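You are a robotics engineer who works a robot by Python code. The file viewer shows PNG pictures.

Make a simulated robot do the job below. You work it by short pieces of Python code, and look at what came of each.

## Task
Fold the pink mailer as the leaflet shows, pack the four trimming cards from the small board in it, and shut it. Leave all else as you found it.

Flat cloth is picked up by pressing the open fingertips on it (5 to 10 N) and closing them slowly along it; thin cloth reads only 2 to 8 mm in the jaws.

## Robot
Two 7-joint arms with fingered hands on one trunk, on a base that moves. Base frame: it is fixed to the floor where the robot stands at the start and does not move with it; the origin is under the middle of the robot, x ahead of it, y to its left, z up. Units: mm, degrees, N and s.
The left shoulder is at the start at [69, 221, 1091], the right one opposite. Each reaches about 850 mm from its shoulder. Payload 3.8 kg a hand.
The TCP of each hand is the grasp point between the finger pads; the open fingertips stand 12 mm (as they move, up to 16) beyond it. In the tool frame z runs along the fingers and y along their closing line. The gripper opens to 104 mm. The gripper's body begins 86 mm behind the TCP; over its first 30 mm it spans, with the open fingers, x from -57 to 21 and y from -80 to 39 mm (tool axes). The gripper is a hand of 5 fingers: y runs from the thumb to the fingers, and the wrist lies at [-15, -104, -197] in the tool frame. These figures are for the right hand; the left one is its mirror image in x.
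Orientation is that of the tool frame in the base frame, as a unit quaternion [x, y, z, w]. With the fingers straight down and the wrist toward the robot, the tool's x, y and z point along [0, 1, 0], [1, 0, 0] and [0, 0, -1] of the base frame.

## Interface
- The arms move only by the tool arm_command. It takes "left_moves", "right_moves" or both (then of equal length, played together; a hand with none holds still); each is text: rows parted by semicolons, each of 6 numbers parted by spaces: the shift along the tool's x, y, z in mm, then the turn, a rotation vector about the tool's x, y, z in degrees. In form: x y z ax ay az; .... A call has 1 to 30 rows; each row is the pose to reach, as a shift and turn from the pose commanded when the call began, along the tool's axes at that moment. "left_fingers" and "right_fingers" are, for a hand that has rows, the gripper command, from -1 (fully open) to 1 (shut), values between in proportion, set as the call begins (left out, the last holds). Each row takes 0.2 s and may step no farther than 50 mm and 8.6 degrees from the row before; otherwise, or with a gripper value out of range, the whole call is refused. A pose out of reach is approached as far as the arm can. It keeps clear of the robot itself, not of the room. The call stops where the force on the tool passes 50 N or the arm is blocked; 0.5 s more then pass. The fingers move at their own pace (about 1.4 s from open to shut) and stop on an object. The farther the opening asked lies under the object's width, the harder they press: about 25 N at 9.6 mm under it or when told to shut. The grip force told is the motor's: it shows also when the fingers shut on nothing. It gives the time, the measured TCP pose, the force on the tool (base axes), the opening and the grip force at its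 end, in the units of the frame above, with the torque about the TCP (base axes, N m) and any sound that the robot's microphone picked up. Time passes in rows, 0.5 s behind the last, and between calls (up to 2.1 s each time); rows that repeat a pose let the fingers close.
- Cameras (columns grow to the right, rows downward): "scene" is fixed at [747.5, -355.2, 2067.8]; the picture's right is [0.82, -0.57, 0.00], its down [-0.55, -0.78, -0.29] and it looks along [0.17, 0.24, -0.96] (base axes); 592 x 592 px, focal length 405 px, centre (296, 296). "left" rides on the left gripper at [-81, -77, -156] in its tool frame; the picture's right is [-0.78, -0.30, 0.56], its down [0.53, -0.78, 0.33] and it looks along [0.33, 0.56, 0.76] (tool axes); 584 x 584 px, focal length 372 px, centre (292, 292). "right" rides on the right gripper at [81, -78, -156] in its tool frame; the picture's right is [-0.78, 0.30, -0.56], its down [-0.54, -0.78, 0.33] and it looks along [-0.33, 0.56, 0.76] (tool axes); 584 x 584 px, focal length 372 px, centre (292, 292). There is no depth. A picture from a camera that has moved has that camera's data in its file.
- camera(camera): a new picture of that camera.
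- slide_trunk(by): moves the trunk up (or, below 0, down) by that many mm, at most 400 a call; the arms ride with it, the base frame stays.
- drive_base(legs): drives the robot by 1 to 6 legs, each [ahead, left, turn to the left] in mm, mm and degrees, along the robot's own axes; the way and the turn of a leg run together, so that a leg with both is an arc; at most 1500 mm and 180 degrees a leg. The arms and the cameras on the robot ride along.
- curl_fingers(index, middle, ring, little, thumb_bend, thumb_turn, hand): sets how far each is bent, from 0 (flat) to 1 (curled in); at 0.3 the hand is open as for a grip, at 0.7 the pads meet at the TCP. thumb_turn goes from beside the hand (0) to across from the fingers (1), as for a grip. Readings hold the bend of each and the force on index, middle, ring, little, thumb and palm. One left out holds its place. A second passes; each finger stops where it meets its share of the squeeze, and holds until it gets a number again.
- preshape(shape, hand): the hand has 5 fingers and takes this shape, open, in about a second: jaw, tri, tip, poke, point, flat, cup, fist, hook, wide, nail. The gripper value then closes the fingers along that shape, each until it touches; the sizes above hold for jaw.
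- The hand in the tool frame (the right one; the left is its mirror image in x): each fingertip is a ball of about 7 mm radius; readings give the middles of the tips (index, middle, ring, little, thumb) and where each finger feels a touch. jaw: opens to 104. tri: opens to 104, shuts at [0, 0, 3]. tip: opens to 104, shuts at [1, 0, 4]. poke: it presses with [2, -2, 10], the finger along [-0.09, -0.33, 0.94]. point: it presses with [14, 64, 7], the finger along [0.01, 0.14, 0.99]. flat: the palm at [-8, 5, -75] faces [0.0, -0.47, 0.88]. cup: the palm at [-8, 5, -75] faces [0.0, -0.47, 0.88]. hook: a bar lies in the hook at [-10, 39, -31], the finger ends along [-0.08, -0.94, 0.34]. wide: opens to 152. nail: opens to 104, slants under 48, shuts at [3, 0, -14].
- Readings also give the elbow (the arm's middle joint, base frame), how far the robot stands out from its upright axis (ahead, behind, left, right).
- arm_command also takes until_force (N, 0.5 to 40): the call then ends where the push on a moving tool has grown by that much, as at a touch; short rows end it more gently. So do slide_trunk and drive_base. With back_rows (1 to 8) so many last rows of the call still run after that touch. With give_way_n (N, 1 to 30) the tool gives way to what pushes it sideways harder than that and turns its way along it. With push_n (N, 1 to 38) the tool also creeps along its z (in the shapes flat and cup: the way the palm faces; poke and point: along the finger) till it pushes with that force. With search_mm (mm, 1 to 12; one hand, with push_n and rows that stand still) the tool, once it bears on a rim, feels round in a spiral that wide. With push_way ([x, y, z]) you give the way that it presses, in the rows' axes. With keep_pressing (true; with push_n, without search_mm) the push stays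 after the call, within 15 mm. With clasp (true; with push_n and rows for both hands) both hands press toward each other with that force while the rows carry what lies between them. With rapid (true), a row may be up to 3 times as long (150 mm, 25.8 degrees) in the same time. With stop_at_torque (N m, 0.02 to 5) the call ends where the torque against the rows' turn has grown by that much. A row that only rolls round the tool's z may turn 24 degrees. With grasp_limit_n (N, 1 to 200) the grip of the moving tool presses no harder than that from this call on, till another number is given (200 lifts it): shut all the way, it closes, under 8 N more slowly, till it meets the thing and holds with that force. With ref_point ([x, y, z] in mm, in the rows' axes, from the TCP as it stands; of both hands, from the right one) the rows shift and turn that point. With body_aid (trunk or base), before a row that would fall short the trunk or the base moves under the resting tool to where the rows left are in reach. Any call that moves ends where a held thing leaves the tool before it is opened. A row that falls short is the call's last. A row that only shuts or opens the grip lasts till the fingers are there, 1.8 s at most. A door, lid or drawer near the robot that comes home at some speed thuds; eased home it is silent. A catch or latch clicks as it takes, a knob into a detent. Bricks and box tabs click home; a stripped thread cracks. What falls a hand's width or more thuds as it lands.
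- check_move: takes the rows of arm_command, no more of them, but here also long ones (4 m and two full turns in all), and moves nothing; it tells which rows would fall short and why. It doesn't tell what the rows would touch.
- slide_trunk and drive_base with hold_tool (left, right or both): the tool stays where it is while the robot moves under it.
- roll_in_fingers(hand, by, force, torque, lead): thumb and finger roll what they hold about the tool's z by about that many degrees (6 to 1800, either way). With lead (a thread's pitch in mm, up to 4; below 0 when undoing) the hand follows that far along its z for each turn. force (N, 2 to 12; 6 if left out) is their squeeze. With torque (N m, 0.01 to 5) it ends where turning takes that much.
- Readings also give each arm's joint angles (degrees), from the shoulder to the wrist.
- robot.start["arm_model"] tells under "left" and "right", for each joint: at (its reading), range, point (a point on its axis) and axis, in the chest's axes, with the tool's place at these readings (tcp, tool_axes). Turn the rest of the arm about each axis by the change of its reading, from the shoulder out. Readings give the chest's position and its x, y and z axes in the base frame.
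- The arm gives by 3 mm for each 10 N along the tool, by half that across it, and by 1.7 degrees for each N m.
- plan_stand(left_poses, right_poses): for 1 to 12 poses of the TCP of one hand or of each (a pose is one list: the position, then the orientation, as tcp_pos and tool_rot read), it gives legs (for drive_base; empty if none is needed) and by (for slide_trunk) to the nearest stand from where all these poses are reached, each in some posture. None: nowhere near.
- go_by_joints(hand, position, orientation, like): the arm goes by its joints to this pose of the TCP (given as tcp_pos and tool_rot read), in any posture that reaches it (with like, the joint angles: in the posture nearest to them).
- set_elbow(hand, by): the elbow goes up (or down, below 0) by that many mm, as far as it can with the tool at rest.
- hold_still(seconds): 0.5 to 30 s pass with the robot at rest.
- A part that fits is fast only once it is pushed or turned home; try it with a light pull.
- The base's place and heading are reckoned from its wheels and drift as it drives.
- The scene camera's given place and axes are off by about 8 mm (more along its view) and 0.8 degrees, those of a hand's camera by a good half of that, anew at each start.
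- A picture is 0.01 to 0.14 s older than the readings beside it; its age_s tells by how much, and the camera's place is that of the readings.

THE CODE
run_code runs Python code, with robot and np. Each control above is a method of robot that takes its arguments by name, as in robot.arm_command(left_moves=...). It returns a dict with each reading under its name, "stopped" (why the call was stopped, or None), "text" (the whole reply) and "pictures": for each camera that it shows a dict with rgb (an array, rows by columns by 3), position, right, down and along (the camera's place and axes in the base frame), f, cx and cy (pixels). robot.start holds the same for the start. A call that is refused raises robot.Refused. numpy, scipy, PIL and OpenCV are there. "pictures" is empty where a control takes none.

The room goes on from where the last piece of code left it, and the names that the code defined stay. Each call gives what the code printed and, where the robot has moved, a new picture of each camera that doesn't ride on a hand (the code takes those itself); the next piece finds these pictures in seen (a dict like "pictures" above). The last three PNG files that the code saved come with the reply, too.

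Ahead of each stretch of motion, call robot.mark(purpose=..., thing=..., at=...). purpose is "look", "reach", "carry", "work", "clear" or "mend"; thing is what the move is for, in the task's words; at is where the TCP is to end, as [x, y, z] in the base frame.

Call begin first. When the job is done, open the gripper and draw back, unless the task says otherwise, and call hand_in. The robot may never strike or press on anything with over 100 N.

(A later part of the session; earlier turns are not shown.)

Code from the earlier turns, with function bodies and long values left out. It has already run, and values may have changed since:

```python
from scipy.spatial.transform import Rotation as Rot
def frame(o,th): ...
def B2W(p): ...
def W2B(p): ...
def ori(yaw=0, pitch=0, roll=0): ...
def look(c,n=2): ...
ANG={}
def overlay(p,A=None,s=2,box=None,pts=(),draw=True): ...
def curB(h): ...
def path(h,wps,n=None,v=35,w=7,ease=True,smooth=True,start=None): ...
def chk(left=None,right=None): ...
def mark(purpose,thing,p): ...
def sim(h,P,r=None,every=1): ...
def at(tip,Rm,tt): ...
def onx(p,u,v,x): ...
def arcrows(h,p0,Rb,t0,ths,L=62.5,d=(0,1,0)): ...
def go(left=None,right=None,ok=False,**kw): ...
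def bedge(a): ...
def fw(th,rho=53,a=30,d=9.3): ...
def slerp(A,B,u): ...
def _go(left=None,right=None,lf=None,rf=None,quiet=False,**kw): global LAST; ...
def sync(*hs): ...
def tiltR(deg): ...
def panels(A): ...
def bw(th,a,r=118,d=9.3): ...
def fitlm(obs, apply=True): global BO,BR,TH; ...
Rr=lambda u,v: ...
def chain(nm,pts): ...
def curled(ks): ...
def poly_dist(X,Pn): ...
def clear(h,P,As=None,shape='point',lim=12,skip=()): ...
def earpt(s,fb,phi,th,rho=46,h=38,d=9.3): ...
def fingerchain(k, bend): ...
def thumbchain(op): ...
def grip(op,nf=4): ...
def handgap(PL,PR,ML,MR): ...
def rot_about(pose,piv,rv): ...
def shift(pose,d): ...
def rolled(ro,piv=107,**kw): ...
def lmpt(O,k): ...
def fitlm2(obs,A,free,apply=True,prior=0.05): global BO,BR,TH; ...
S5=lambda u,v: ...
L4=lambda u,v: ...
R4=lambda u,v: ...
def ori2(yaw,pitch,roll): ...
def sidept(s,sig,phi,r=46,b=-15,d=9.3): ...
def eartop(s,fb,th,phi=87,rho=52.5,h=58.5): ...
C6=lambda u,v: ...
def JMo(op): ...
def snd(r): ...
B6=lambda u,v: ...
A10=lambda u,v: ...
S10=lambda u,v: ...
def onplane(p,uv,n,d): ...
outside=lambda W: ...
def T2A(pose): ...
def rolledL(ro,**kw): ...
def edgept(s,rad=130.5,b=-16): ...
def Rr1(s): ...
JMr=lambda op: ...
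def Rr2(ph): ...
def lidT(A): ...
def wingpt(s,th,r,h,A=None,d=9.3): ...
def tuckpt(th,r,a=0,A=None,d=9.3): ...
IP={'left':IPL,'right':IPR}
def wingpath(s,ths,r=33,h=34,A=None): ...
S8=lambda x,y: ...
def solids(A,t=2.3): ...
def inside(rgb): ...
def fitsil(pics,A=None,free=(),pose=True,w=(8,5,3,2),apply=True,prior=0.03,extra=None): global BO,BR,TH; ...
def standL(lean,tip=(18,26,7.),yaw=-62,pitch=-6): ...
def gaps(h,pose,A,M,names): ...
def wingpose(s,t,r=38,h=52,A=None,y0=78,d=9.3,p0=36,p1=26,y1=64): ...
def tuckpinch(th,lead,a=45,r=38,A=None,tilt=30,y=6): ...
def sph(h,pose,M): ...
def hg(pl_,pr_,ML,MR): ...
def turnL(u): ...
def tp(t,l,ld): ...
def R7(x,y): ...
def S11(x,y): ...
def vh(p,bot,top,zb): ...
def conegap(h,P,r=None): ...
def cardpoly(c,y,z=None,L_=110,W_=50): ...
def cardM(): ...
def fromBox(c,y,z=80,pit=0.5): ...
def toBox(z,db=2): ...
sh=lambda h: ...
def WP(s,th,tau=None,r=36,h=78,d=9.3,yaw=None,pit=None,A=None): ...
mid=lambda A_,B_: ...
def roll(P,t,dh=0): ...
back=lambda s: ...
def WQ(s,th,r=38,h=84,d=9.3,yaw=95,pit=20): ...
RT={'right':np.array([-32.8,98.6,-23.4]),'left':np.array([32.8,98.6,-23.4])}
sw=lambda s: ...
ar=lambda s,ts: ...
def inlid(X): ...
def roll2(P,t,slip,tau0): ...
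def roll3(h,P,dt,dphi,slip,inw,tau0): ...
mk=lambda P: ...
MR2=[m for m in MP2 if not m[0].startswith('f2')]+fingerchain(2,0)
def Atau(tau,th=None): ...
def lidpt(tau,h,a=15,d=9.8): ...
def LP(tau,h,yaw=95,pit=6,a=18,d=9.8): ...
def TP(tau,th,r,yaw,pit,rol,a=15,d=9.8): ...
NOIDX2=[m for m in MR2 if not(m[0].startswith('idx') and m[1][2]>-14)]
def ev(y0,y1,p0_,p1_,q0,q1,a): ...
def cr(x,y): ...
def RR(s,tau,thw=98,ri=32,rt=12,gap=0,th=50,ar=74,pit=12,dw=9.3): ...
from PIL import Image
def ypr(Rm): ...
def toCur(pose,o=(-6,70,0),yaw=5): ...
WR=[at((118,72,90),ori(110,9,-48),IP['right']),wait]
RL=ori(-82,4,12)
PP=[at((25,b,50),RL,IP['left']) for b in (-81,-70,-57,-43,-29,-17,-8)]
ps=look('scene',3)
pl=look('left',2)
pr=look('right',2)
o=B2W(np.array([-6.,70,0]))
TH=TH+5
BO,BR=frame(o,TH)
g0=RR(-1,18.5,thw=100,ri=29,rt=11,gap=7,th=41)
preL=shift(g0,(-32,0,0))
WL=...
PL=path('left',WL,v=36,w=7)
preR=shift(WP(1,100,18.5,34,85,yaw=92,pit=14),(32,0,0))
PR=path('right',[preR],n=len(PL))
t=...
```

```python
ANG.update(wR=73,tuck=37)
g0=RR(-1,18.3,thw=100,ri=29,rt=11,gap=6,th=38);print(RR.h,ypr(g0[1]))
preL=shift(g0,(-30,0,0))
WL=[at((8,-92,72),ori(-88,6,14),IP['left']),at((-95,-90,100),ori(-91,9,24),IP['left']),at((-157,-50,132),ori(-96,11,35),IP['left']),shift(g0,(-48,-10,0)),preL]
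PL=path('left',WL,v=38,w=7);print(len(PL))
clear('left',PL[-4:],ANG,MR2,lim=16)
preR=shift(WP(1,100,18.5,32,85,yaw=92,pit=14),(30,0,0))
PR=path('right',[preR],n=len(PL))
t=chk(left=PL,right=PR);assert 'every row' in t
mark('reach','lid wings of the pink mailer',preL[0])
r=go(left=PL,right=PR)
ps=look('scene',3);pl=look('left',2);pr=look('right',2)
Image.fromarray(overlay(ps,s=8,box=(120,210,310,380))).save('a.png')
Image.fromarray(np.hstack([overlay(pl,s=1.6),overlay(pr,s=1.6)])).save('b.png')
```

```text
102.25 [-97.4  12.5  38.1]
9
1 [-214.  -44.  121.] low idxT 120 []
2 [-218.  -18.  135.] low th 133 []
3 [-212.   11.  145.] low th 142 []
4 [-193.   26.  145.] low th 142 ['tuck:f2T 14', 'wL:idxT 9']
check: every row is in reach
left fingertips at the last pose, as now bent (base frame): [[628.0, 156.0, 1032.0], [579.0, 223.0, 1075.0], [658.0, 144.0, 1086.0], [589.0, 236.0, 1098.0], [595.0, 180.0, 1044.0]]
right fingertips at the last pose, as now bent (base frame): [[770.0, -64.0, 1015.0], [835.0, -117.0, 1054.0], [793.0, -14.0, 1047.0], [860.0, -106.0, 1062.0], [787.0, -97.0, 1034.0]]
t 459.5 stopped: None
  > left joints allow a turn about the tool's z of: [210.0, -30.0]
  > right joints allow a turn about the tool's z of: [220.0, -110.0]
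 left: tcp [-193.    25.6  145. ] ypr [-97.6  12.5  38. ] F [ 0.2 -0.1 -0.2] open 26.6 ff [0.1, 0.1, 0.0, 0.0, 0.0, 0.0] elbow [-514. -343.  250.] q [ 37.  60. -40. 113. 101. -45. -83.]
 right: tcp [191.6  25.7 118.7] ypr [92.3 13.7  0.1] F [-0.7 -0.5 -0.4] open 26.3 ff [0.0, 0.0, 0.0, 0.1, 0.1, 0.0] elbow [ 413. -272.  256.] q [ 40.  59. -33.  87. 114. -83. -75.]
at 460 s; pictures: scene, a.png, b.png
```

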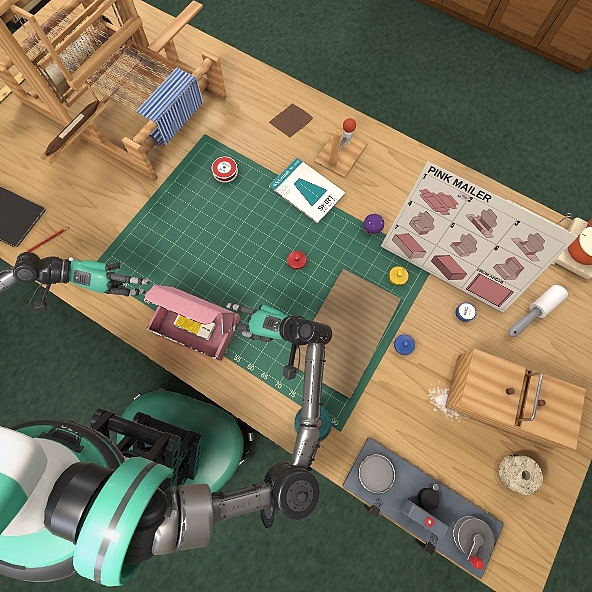

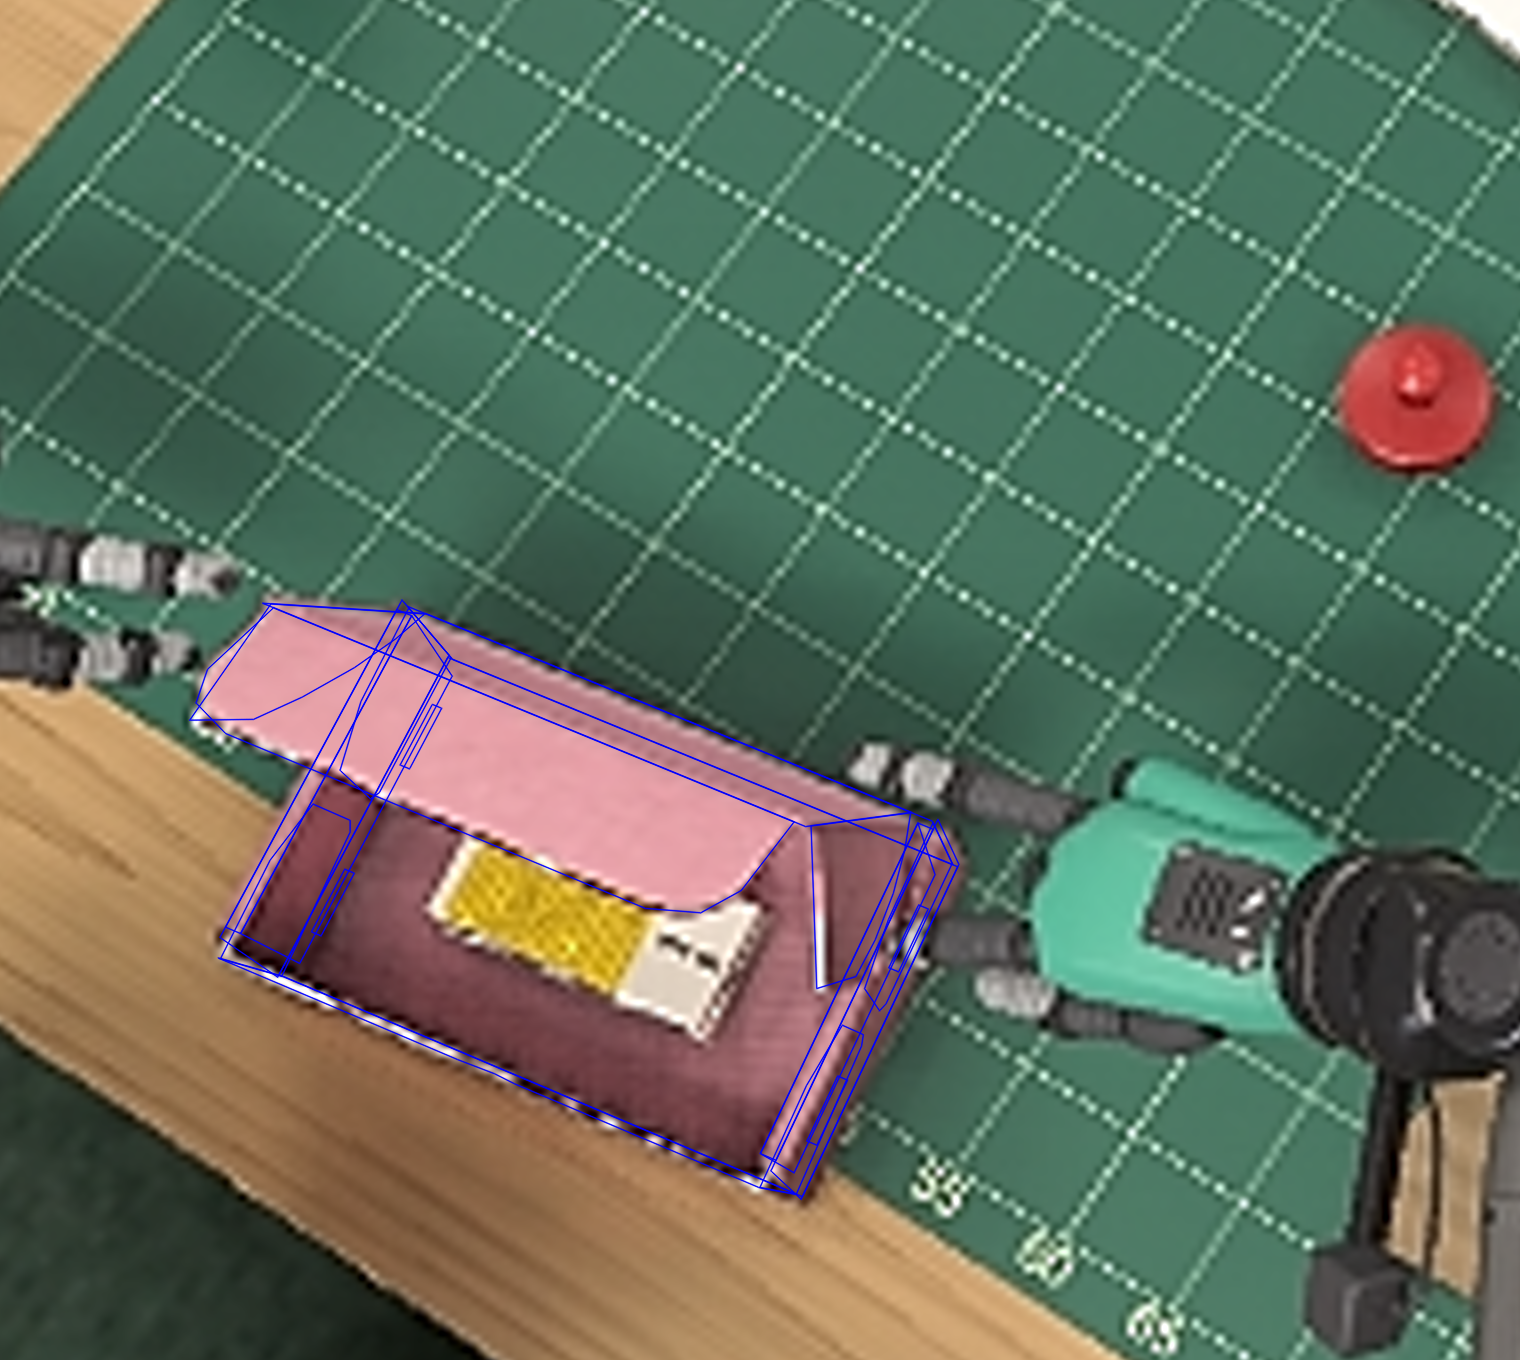

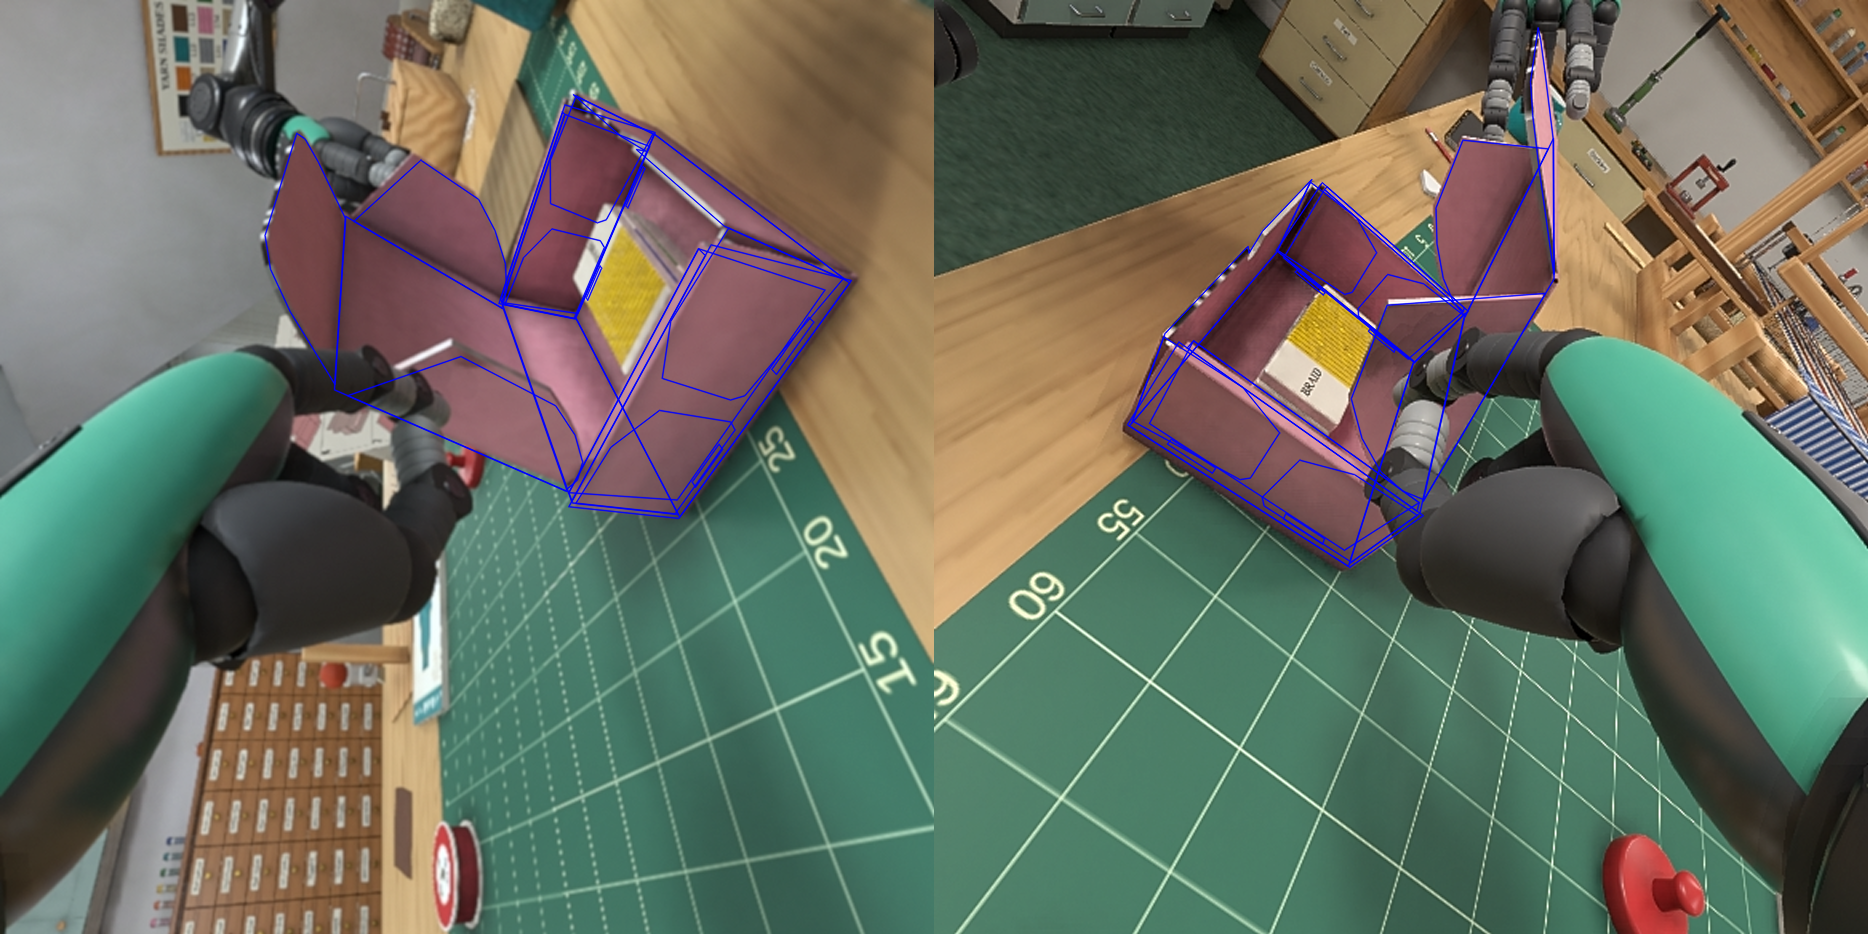

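```python
ANG.update(wL=75,wR=74)
print(fitsil([ps,pl,pr],ANG,free=('tuck','lid'),pose=True));print({k:round(ANG[k],1) for k in ('tuck','lid','wL','wR')},BO,TH)
for h in ('left','right'):
    p,Rm=(W2B(r[h+'_tcp_pos']),BR.T@Rot.from_quat(r[h+'_tool_rot']).as_matrix());T=np.array(r[h+'_fingertips']);print(h,T[0],T[2],'idx',inlid(p+Rm@T[0]),'ring',inlid(p+Rm@T[2]))
def tipsW(h):
    p=np.array(r[h+'_tcp_pos']);Rm=Rot.from_quat(r[h+'_tool_rot']).as_matrix();return [p+Rm@np.array(t) for t in r[h+'_fingertips']]
pts=[tipsW('left')[0],tipsW('left')[2],tipsW('right')[0],tipsW('right')[2]]
Image.fromarray(np.hstack([overlay(pl,s=3,box=(130,40,560,350),pts=pts)])).save('a.png')
Image.fromarray(np.hstack([overlay(pr,s=3,box=(100,0,450,370),pts=pts)])).save('b.png')
```

```text
sil [ 0.6 -0.6  0.2] {'tuck': 36.8, 'lid': 19.0} n [253, 242, 201] med 0.93
[ 0.6  -0.65  0.22 36.82 18.97]
{'tuck': 36.8, 'lid': 19.0, 'wL': 75, 'wR': 74} [691.54  40.92 882.4 ] 32.30388181911226
left [-13.3  61.9   0. ] [ 32.8  97.  -23.7] idx [-133.3  102.3   27.1] ring [-106.5  147.    -7.6]
right [14.2 62.4  0.1] [-33.2  96.9 -23.7] idx [131.   85.9  31.5] ring [101.4 100.3 -22.5]
at 460 s; pictures: a.png, b.png
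```

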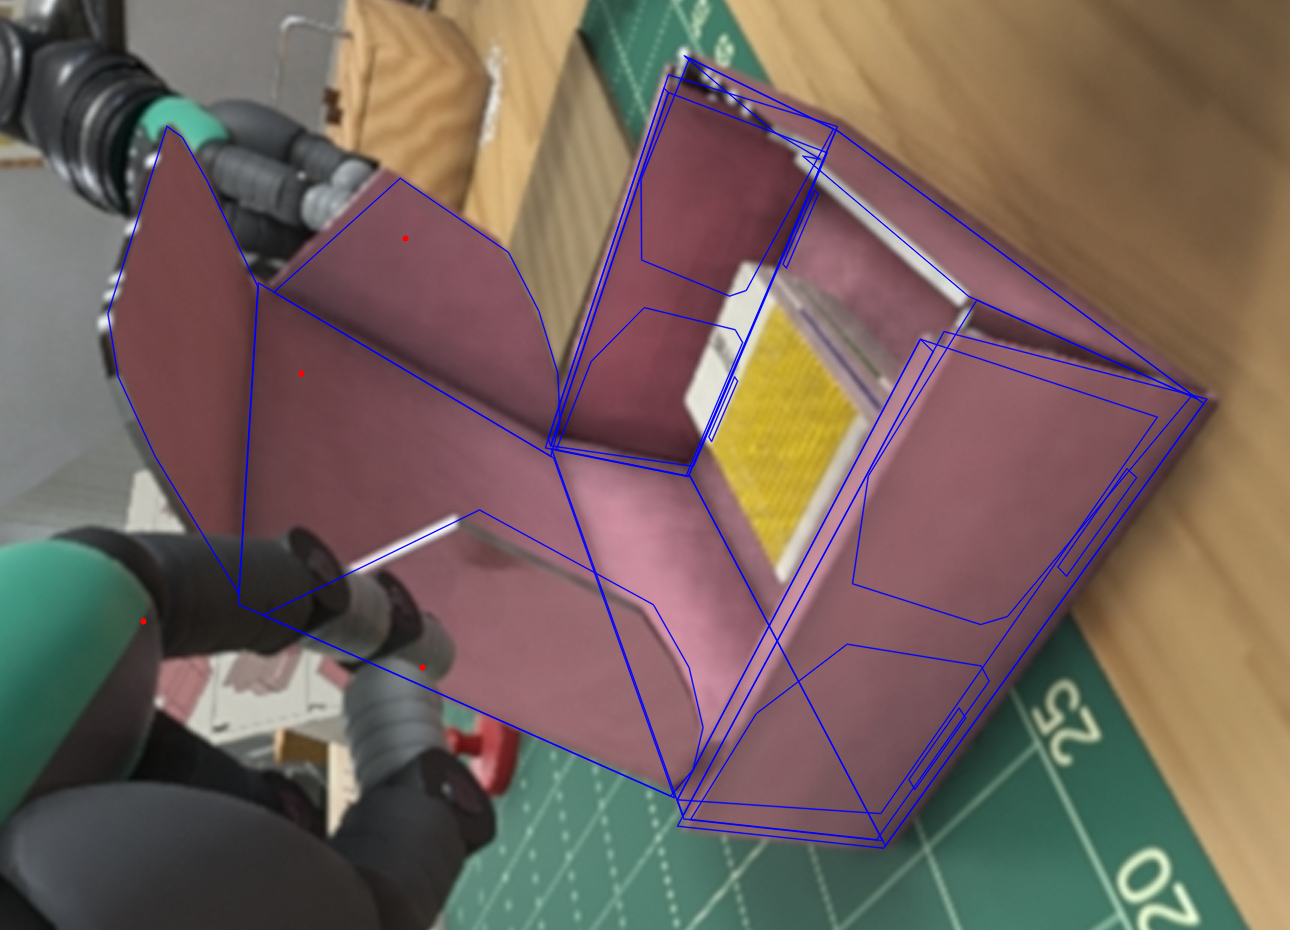

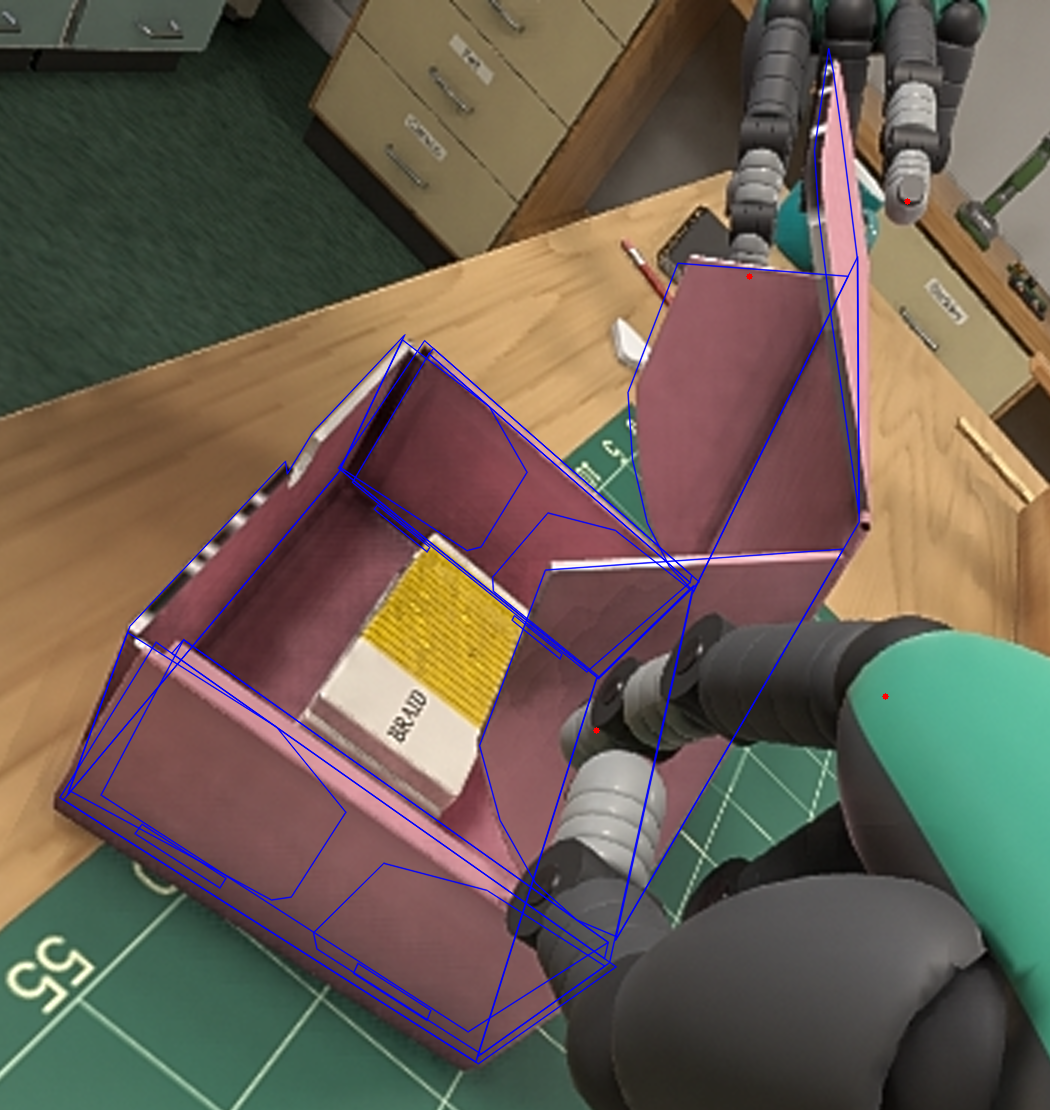

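```python
IP['left']=np.array([-13.3,61.9,0.]);IP['right']=np.array([14.2,62.4,0.]);RT['left']=np.array([32.8,97.,-23.7]);RT['right']=np.array([-33.2,96.9,-23.7])
ANG.update(wL=71,lid=18.7)
g0=RR(-1,18.7,thw=101,ri=29,rt=11,gap=5,th=38);h0=WP(1,101,18.7,32,85,yaw=92,pit=14)
st=[(19.5,41,31),(23,46,32),(27,49,32.5),(31,50,33),(35,50,33)]
SL=[shift(g0,(-21,0,0)),shift(g0,(-11,0,0)),shift(g0,(-2,0,0))]+[RR(-1,t,thw=101,ri=ri,rt=12,th=th) for t,th,ri in st]
SR=[shift(h0,(21,0,0)),shift(h0,(11,0,0)),shift(h0,(2,0,0))]+[WP(1,101,t-1,32,85,yaw=92,pit=14) for t,th,ri in st]
print([ypr(q[1]).tolist() for q in SL[2:]])
t=chk(left=SL,right=SR);assert 'every row' in t
mark('work','lid of the pink mailer',RR(-1,50)[0])
r=go(left=SL,right=SR,until_force=7)
ps=look('scene',3);pl=look('left',2);pr=look('right',2)
ANG.update(wL=101,wR=101,lid=35,tuck=50)
Image.fromarray(overlay(ps,s=8,box=(120,210,310,380))).save('a.png')
Image.fromarray(np.hstack([overlay(pl,s=1.6),overlay(pr,s=1.6)])).save('b.png')
```

```text
[[-97.2, 12.5, 38.0], [-99.8, 12.8, 42.5], [-100.9, 12.3, 46.4], [-101.9, 11.5, 50.7], [-102.5, 10.8, 54.5], [-103.2, 10.0, 58.5]]
check: every row is in reach
left fingertips at the last pose, as now bent (base frame): [[624.0, 116.0, 1003.0], [565.0, 177.0, 1041.0], [636.0, 93.0, 1061.0], [568.0, 186.0, 1067.0], [590.0, 138.0, 1008.0]]
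right fingertips at the last pose, as now bent (base frame): [[739.0, -48.0, 997.0], [805.0, -101.0, 1036.0], [762.0, 2.0, 1029.0], [830.0, -89.0, 1044.0], [757.0, -80.0, 1016.0]]
t 462.5 stopped: None
  > left joints allow a turn about the tool's z of: [220.0, -130.0]
  > right joints allow a turn about the tool's z of: [210.0, -120.0]
  > left_touch: [[-9.7, 67.5, 5.6], -, [27.4, 98.1, -24.1], -, -]
  > right_touch: [[9.7, 67.1, 5.1], -, -, -, -]
 left: tcp [-158.2    5.4  123.2] ypr [-103.6   10.    58.4] F [-2.   0.4  0.6] open 25.8 ff [1.5, 0.1, 0.8, 0.1, 0.1, 0.1] elbow [-518. -382.  234.] q [  20.   62.  -38.  122.   98.  -24. -104.]
 right: tcp [161.1   8.5 100.2] ypr [92.1 13.8 -0.1] F [-0.1 -0.1  0.5] open 26.0 ff [0.9, 0.0, 0.0, 0.1, 0.0, 0.0] elbow [ 413. -284.  254.] q [ 37.  60. -35.  93. 114. -77. -73.]
at 463 s; pictures: scene, a.png, b.png
```

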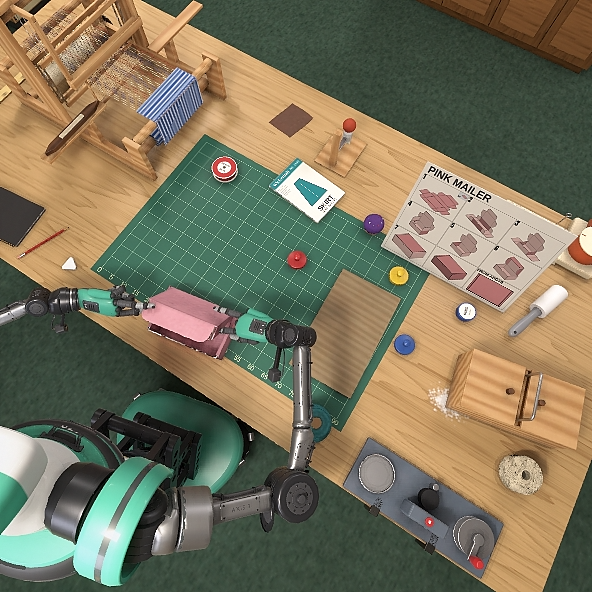

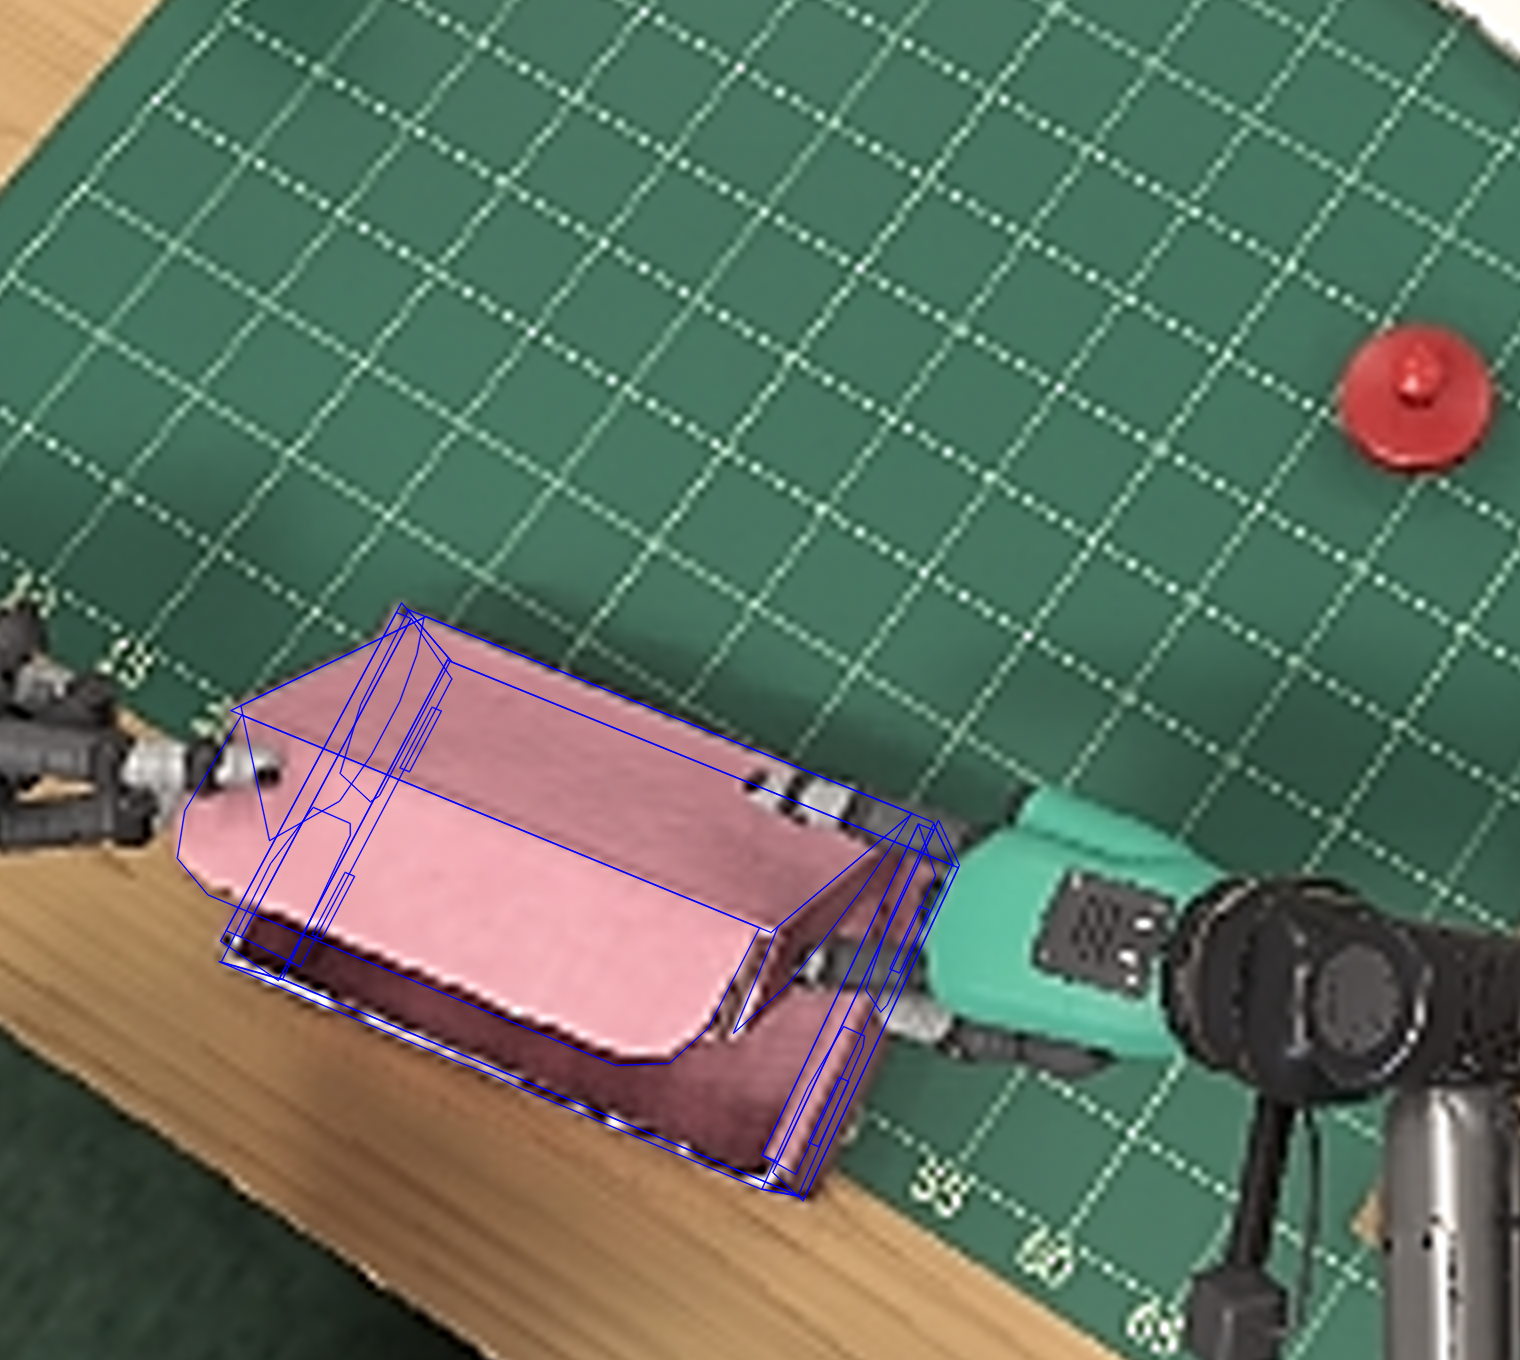

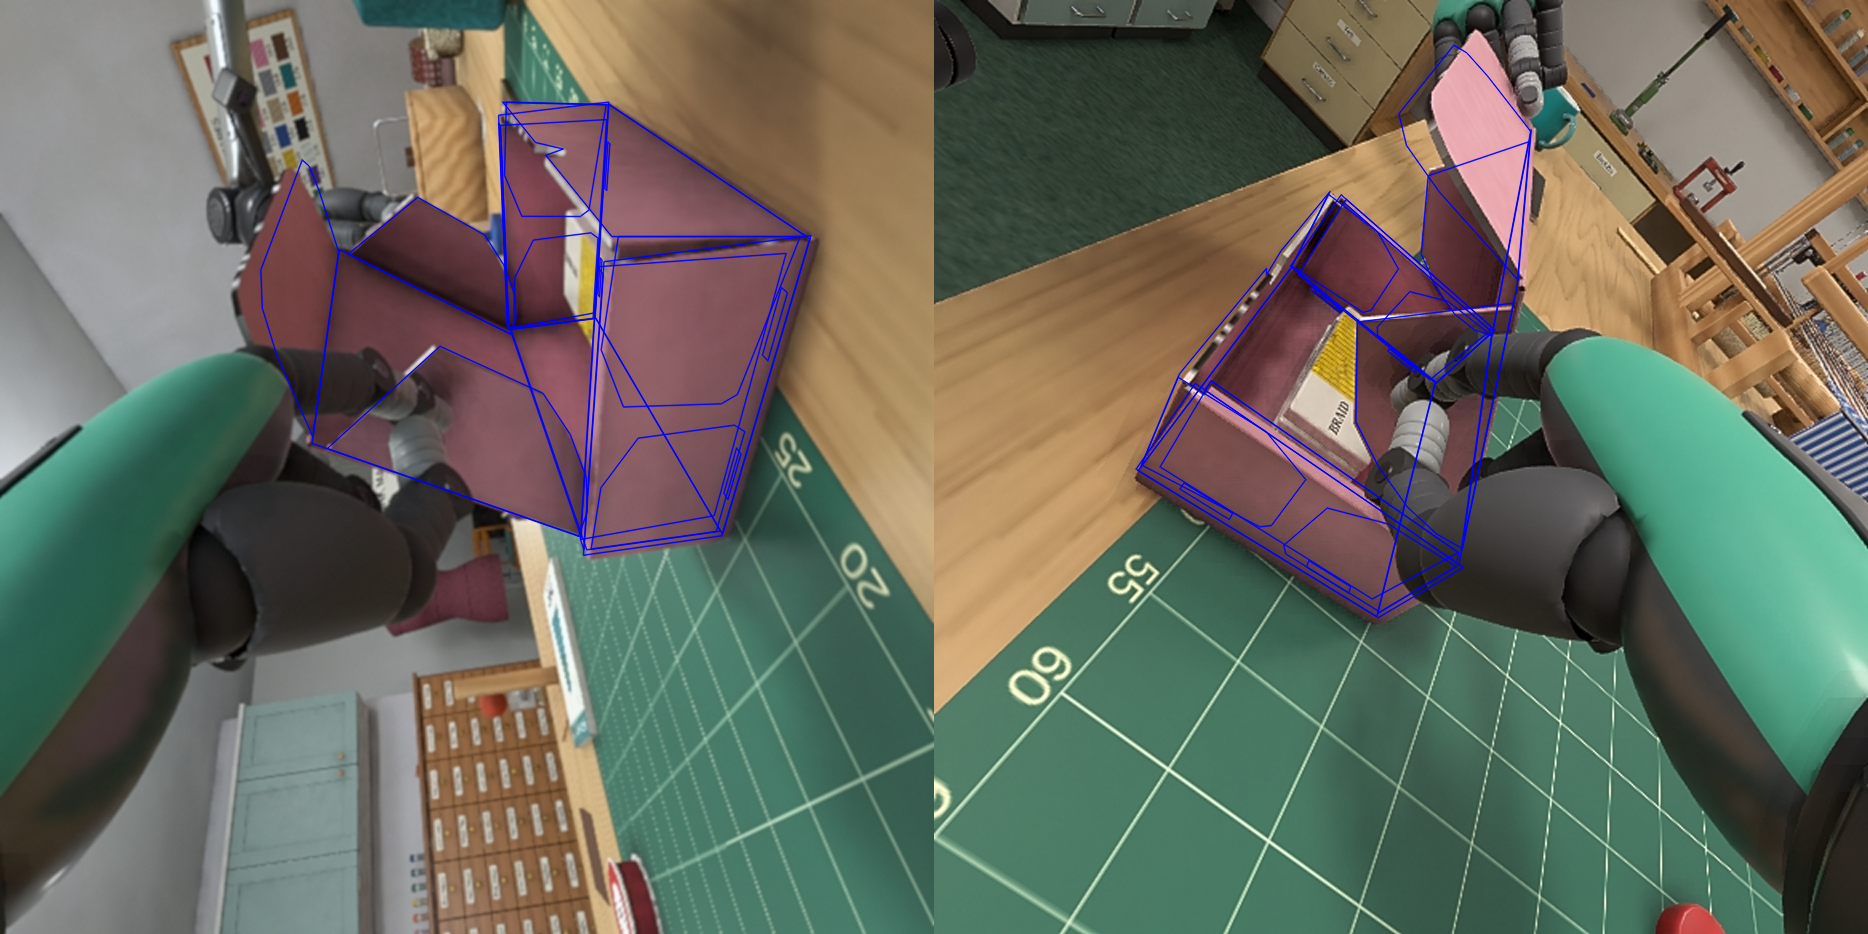

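```python
ANG.update(tuck=40)
Bs,Ts=BO.copy(),TH
print(fitsil([ps,pl,pr],ANG,free=('tuck','lid'),pose=False));print({k:round(ANG[k],1) for k in ('tuck','lid','wL','wR')})
st=[(39,48,34,101),(43,46,36,100),(47,45,38,98),(51,44,39.5,95)]
SL=[RR(-1,t,thw=w,ri=ri,rt=12,th=th,ar=74+(101-w)*0.6) for t,th,ri,w in st]
for q in SL: print(ypr(q[1]),inlid(q[0]+q[1]@IP['left']))
print(RR.h)
sim('left',SL)
clear('left',SL,[dict(Atau(t,41),wL=w,wR=w) for t,th,ri,w in st],MR2,lim=10)
SR=[WP(1,w,t,32,85,yaw=92,pit=14) for t,th,ri,w in st]
A5=dict(Atau(51,41),wL=89,wR=89)
tgt=LP(51,92,yaw=93,pit=8,a=38,d=9.3);print((tgt[0]+tgt[1]@IP['right']).round())
WB=[at((120,0,102),ori(92,12,0),IP['right']),at((112,8,140),ori(92,10,0),IP['right']),at((65,6,143),ori(93,8,0),IP['right']),shift(tgt,(2,0,5)),tgt]
PB=path('right',WB,v=24,start=SR[-1]);print(len(PB))
clear('right',PB,A5,MR2,lim=12);sim('right',SR+PB,every=3);handgap([SL[-1]]*len(PB),PB,MR2,MR2)
```

```text
sil [0. 0. 0.] {'tuck': 39.6, 'lid': 34.7} n [214, 151, 147] med 1.46
[ 0.    0.    0.   39.58 34.71]
{'tuck': 39.6, 'lid': 34.7, 'wL': 101, 'wR': 101}
[-102.9    9.6   61.1] [-99.6  94.6  42.3]
[-102.     9.7   62.8] [-99.9  92.9  51. ]
[-101.2    9.6   64.8] [-100.9   90.2   59.5]
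[-100.7    9.2   67. ] [-102.8   86.9   67.2]
102.25
1 [-160.   -1.  117.] 0.0 [  17.   63.  -38.  124.   97.  -20. -107.] elbow [-520. -391.  233.] d 347
2 [-160.   -9.  111.] 0.0 [  14.   63.  -38.  125.   97.  -16. -109.] elbow [-522. -400.  234.] d 341
3 [-162.  -15.  104.] 0.0 [  10.   63.  -36.  126.   99.  -12. -114.] elbow [-521. -411.  231.] d 337
4 [-164.  -21.   98.] 0.0 [   4.   62.  -33.  126.  101.  -11. -122.] elbow [-518. -424.  222.] d 336
1 [-160.   -1.  117.] low camT 83 ['tuck:f2T 1', 'wL:idxT -2']
2 [-160.   -9.  111.] low camT 71 ['tuck:f2T 1', 'wL:idxT -2']
3 [-162.  -15.  104.] low camT 58 ['tuck:f2T 2', 'wL:idxT -2']
4 [-164.  -21.   98.] low camT 45 ['tuck:f2T 2', 'wL:idxT -2']
[ 38.   1. 128.]
8
1 [176.   9.  82.] low idxT 91 ['wR:idxT 7']
2 [180.  18.  92.] low idxT 101 ['wR:idxT 12']
3 [178.  23. 115.] low idxT 123 []
4 [171.  24. 130.] low idxT 136 []
5 [150.  24. 133.] low idxT 138 []
6 [127.  23. 134.] low idxT 139 []
7 [109.  20. 130.] low idxT 134 ['lid:idxT 12']
8 [ 99.  19. 119.] low idxT 123 ['lid:idxT 3', 'wR:th 9']
1 [160.   4.  93.] 0.0 [ 35.  61. -35.  94. 114. -76. -74.] elbow [ 415. -287.  253.] d 467
4 [163.  -3.  75.] 0.0 [ 32.  61. -35.  94. 114. -74. -76.] elbow [ 417. -295.  251.] d 465
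7 [178.  23. 115.] 0.0 [ 41.  59. -35.  90. 112. -81. -72.] elbow [ 410. -272.  260.] d 480
10 [127.  23. 134.] 0.0 [ 47.  55. -39.  95. 106. -81. -62.] elbow [ 393. -249.  257.] d 464
12 [ 99.  19. 119.] 0.0 [ 46.  52. -41.  96. 103. -78. -60.] elbow [ 385. -245.  247.] d 458
hands: ['f2T-f2T 177', 'f2T-f2T 183', 'f2T-f2T 183', 'f2T-f2T 178', 'f2T-f2T 160', 'f2T-idxT 139', 'f2T-idxT 122', 'f2T-idxT 114']
at 463 s; pictures: none, as the robot has not moved
```

```python
tgt=LP(51,92,yaw=93,pit=2,a=38,d=8.0)
WB=[at((119,0,102),ori(92,12,0),IP['right']),at((112,8,141),ori(92,8,0),IP['right']),at((65,6,143),ori(93,3,0),IP['right']),shift(tgt,(1,0,6)),tgt]
PB=path('right',WB,v=24,start=SR[-1])
clear('right',PB,A5,MR2,lim=10);print(gaps('right',tgt,A5,[m for m in MR2 if not m[0].startswith('idx')],('lid','tuck','wR')))
t=chk(left=SL+[SL[-1]]*len(PB),right=SR+PB);assert 'every row' in t
r=go(left=SL,right=SR,until_force=7)
ps=look('scene',3);pl=look('left',2);pr=look('right',2)
ANG.update(wL=93,wR=93,lid=50,tuck=41)
print(fitsil([ps,pl,pr],ANG,free=('tuck','lid'),pose=False));print({k:round(ANG[k],1) for k in ('tuck','lid','wL','wR')})
Image.fromarray(overlay(ps,s=8,box=(120,210,310,380))).save('a.png')
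Image.fromarray(np.hstack([overlay(pl,s=1.6),overlay(pr,s=1.6)])).save('b.png')
```

```text
1 [176.  10.  82.] low idxT 92 ['wR:idxT 7']
2 [179.  18.  93.] low idxT 101 []
3 [177.  23. 117.] low idxT 123 []
4 [172.  24. 133.] low idxT 137 []
5 [150.  24. 138.] low idxT 139 []
6 [127.  23. 140.] low idxT 138 []
7 [107.  20. 135.] low idxT 133 []
8 [100.  18. 124.] low idxT 122 ['lid:idxT 1']
{'lid': (12, 'th', 146), 'tuck': (23, 'th', 146), 'wR': (12, 'th', 146)}
check: every row is in reach
left fingertips at the last pose, as now bent (base frame): [[605.0, 109.0, 977.0], [537.0, 162.0, 1010.0], [610.0, 79.0, 1035.0], [535.0, 169.0, 1037.0], [568.0, 127.0, 979.0]]
right fingertips at the last pose, as now bent (base frame): [[714.0, 9.0, 1009.0], [774.0, -34.0, 1064.0], [732.0, 65.0, 1034.0], [798.0, -21.0, 1073.0], [728.0, -19.0, 1035.0]]
t 464.5 stopped: None
  > left joints allow a turn about the tool's z of: [200.0, -90.0]
  > right joints allow a turn about the tool's z of: [210.0, -120.0]
  > left_touch: [[-9.7, 67.0, 5.9], -, [25.6, 103.0, -29.7], -, -]
  > right_touch: [[9.7, 67.9, 5.7], -, -, -, -]
 left: tcp [-163.3  -20.3   98.2] ypr [-100.8    9.5   66.9] F [-0.6  0.   2.1] open 25.8 ff [1.0, 0.0, 2.6, 0.0, 0.1, 0.0] elbow [-519. -421.  224.] q [   4.   62.  -33.  126.  103.  -11. -123.]
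 right: tcp [163.2  -1.5  75.8] ypr [92.  13.7  0.1] F [ 0.9 -0.2  0.3] open 26.0 ff [0.7, 0.0, 0.0, 0.0, 0.0, 0.1] elbow [ 417. -294.  252.] q [ 33.  61. -34.  94. 114. -74. -75.]
sil [0. 0. 0.] {'tuck': 52.4, 'lid': 48.6} n [303, 133, 90] med 1.13
[ 0.    0.    0.   52.39 48.56]
{'tuck': 52.4, 'lid': 48.6, 'wL': 93, 'wR': 93}
at 465 s; pictures: scene, a.png, b.png
```

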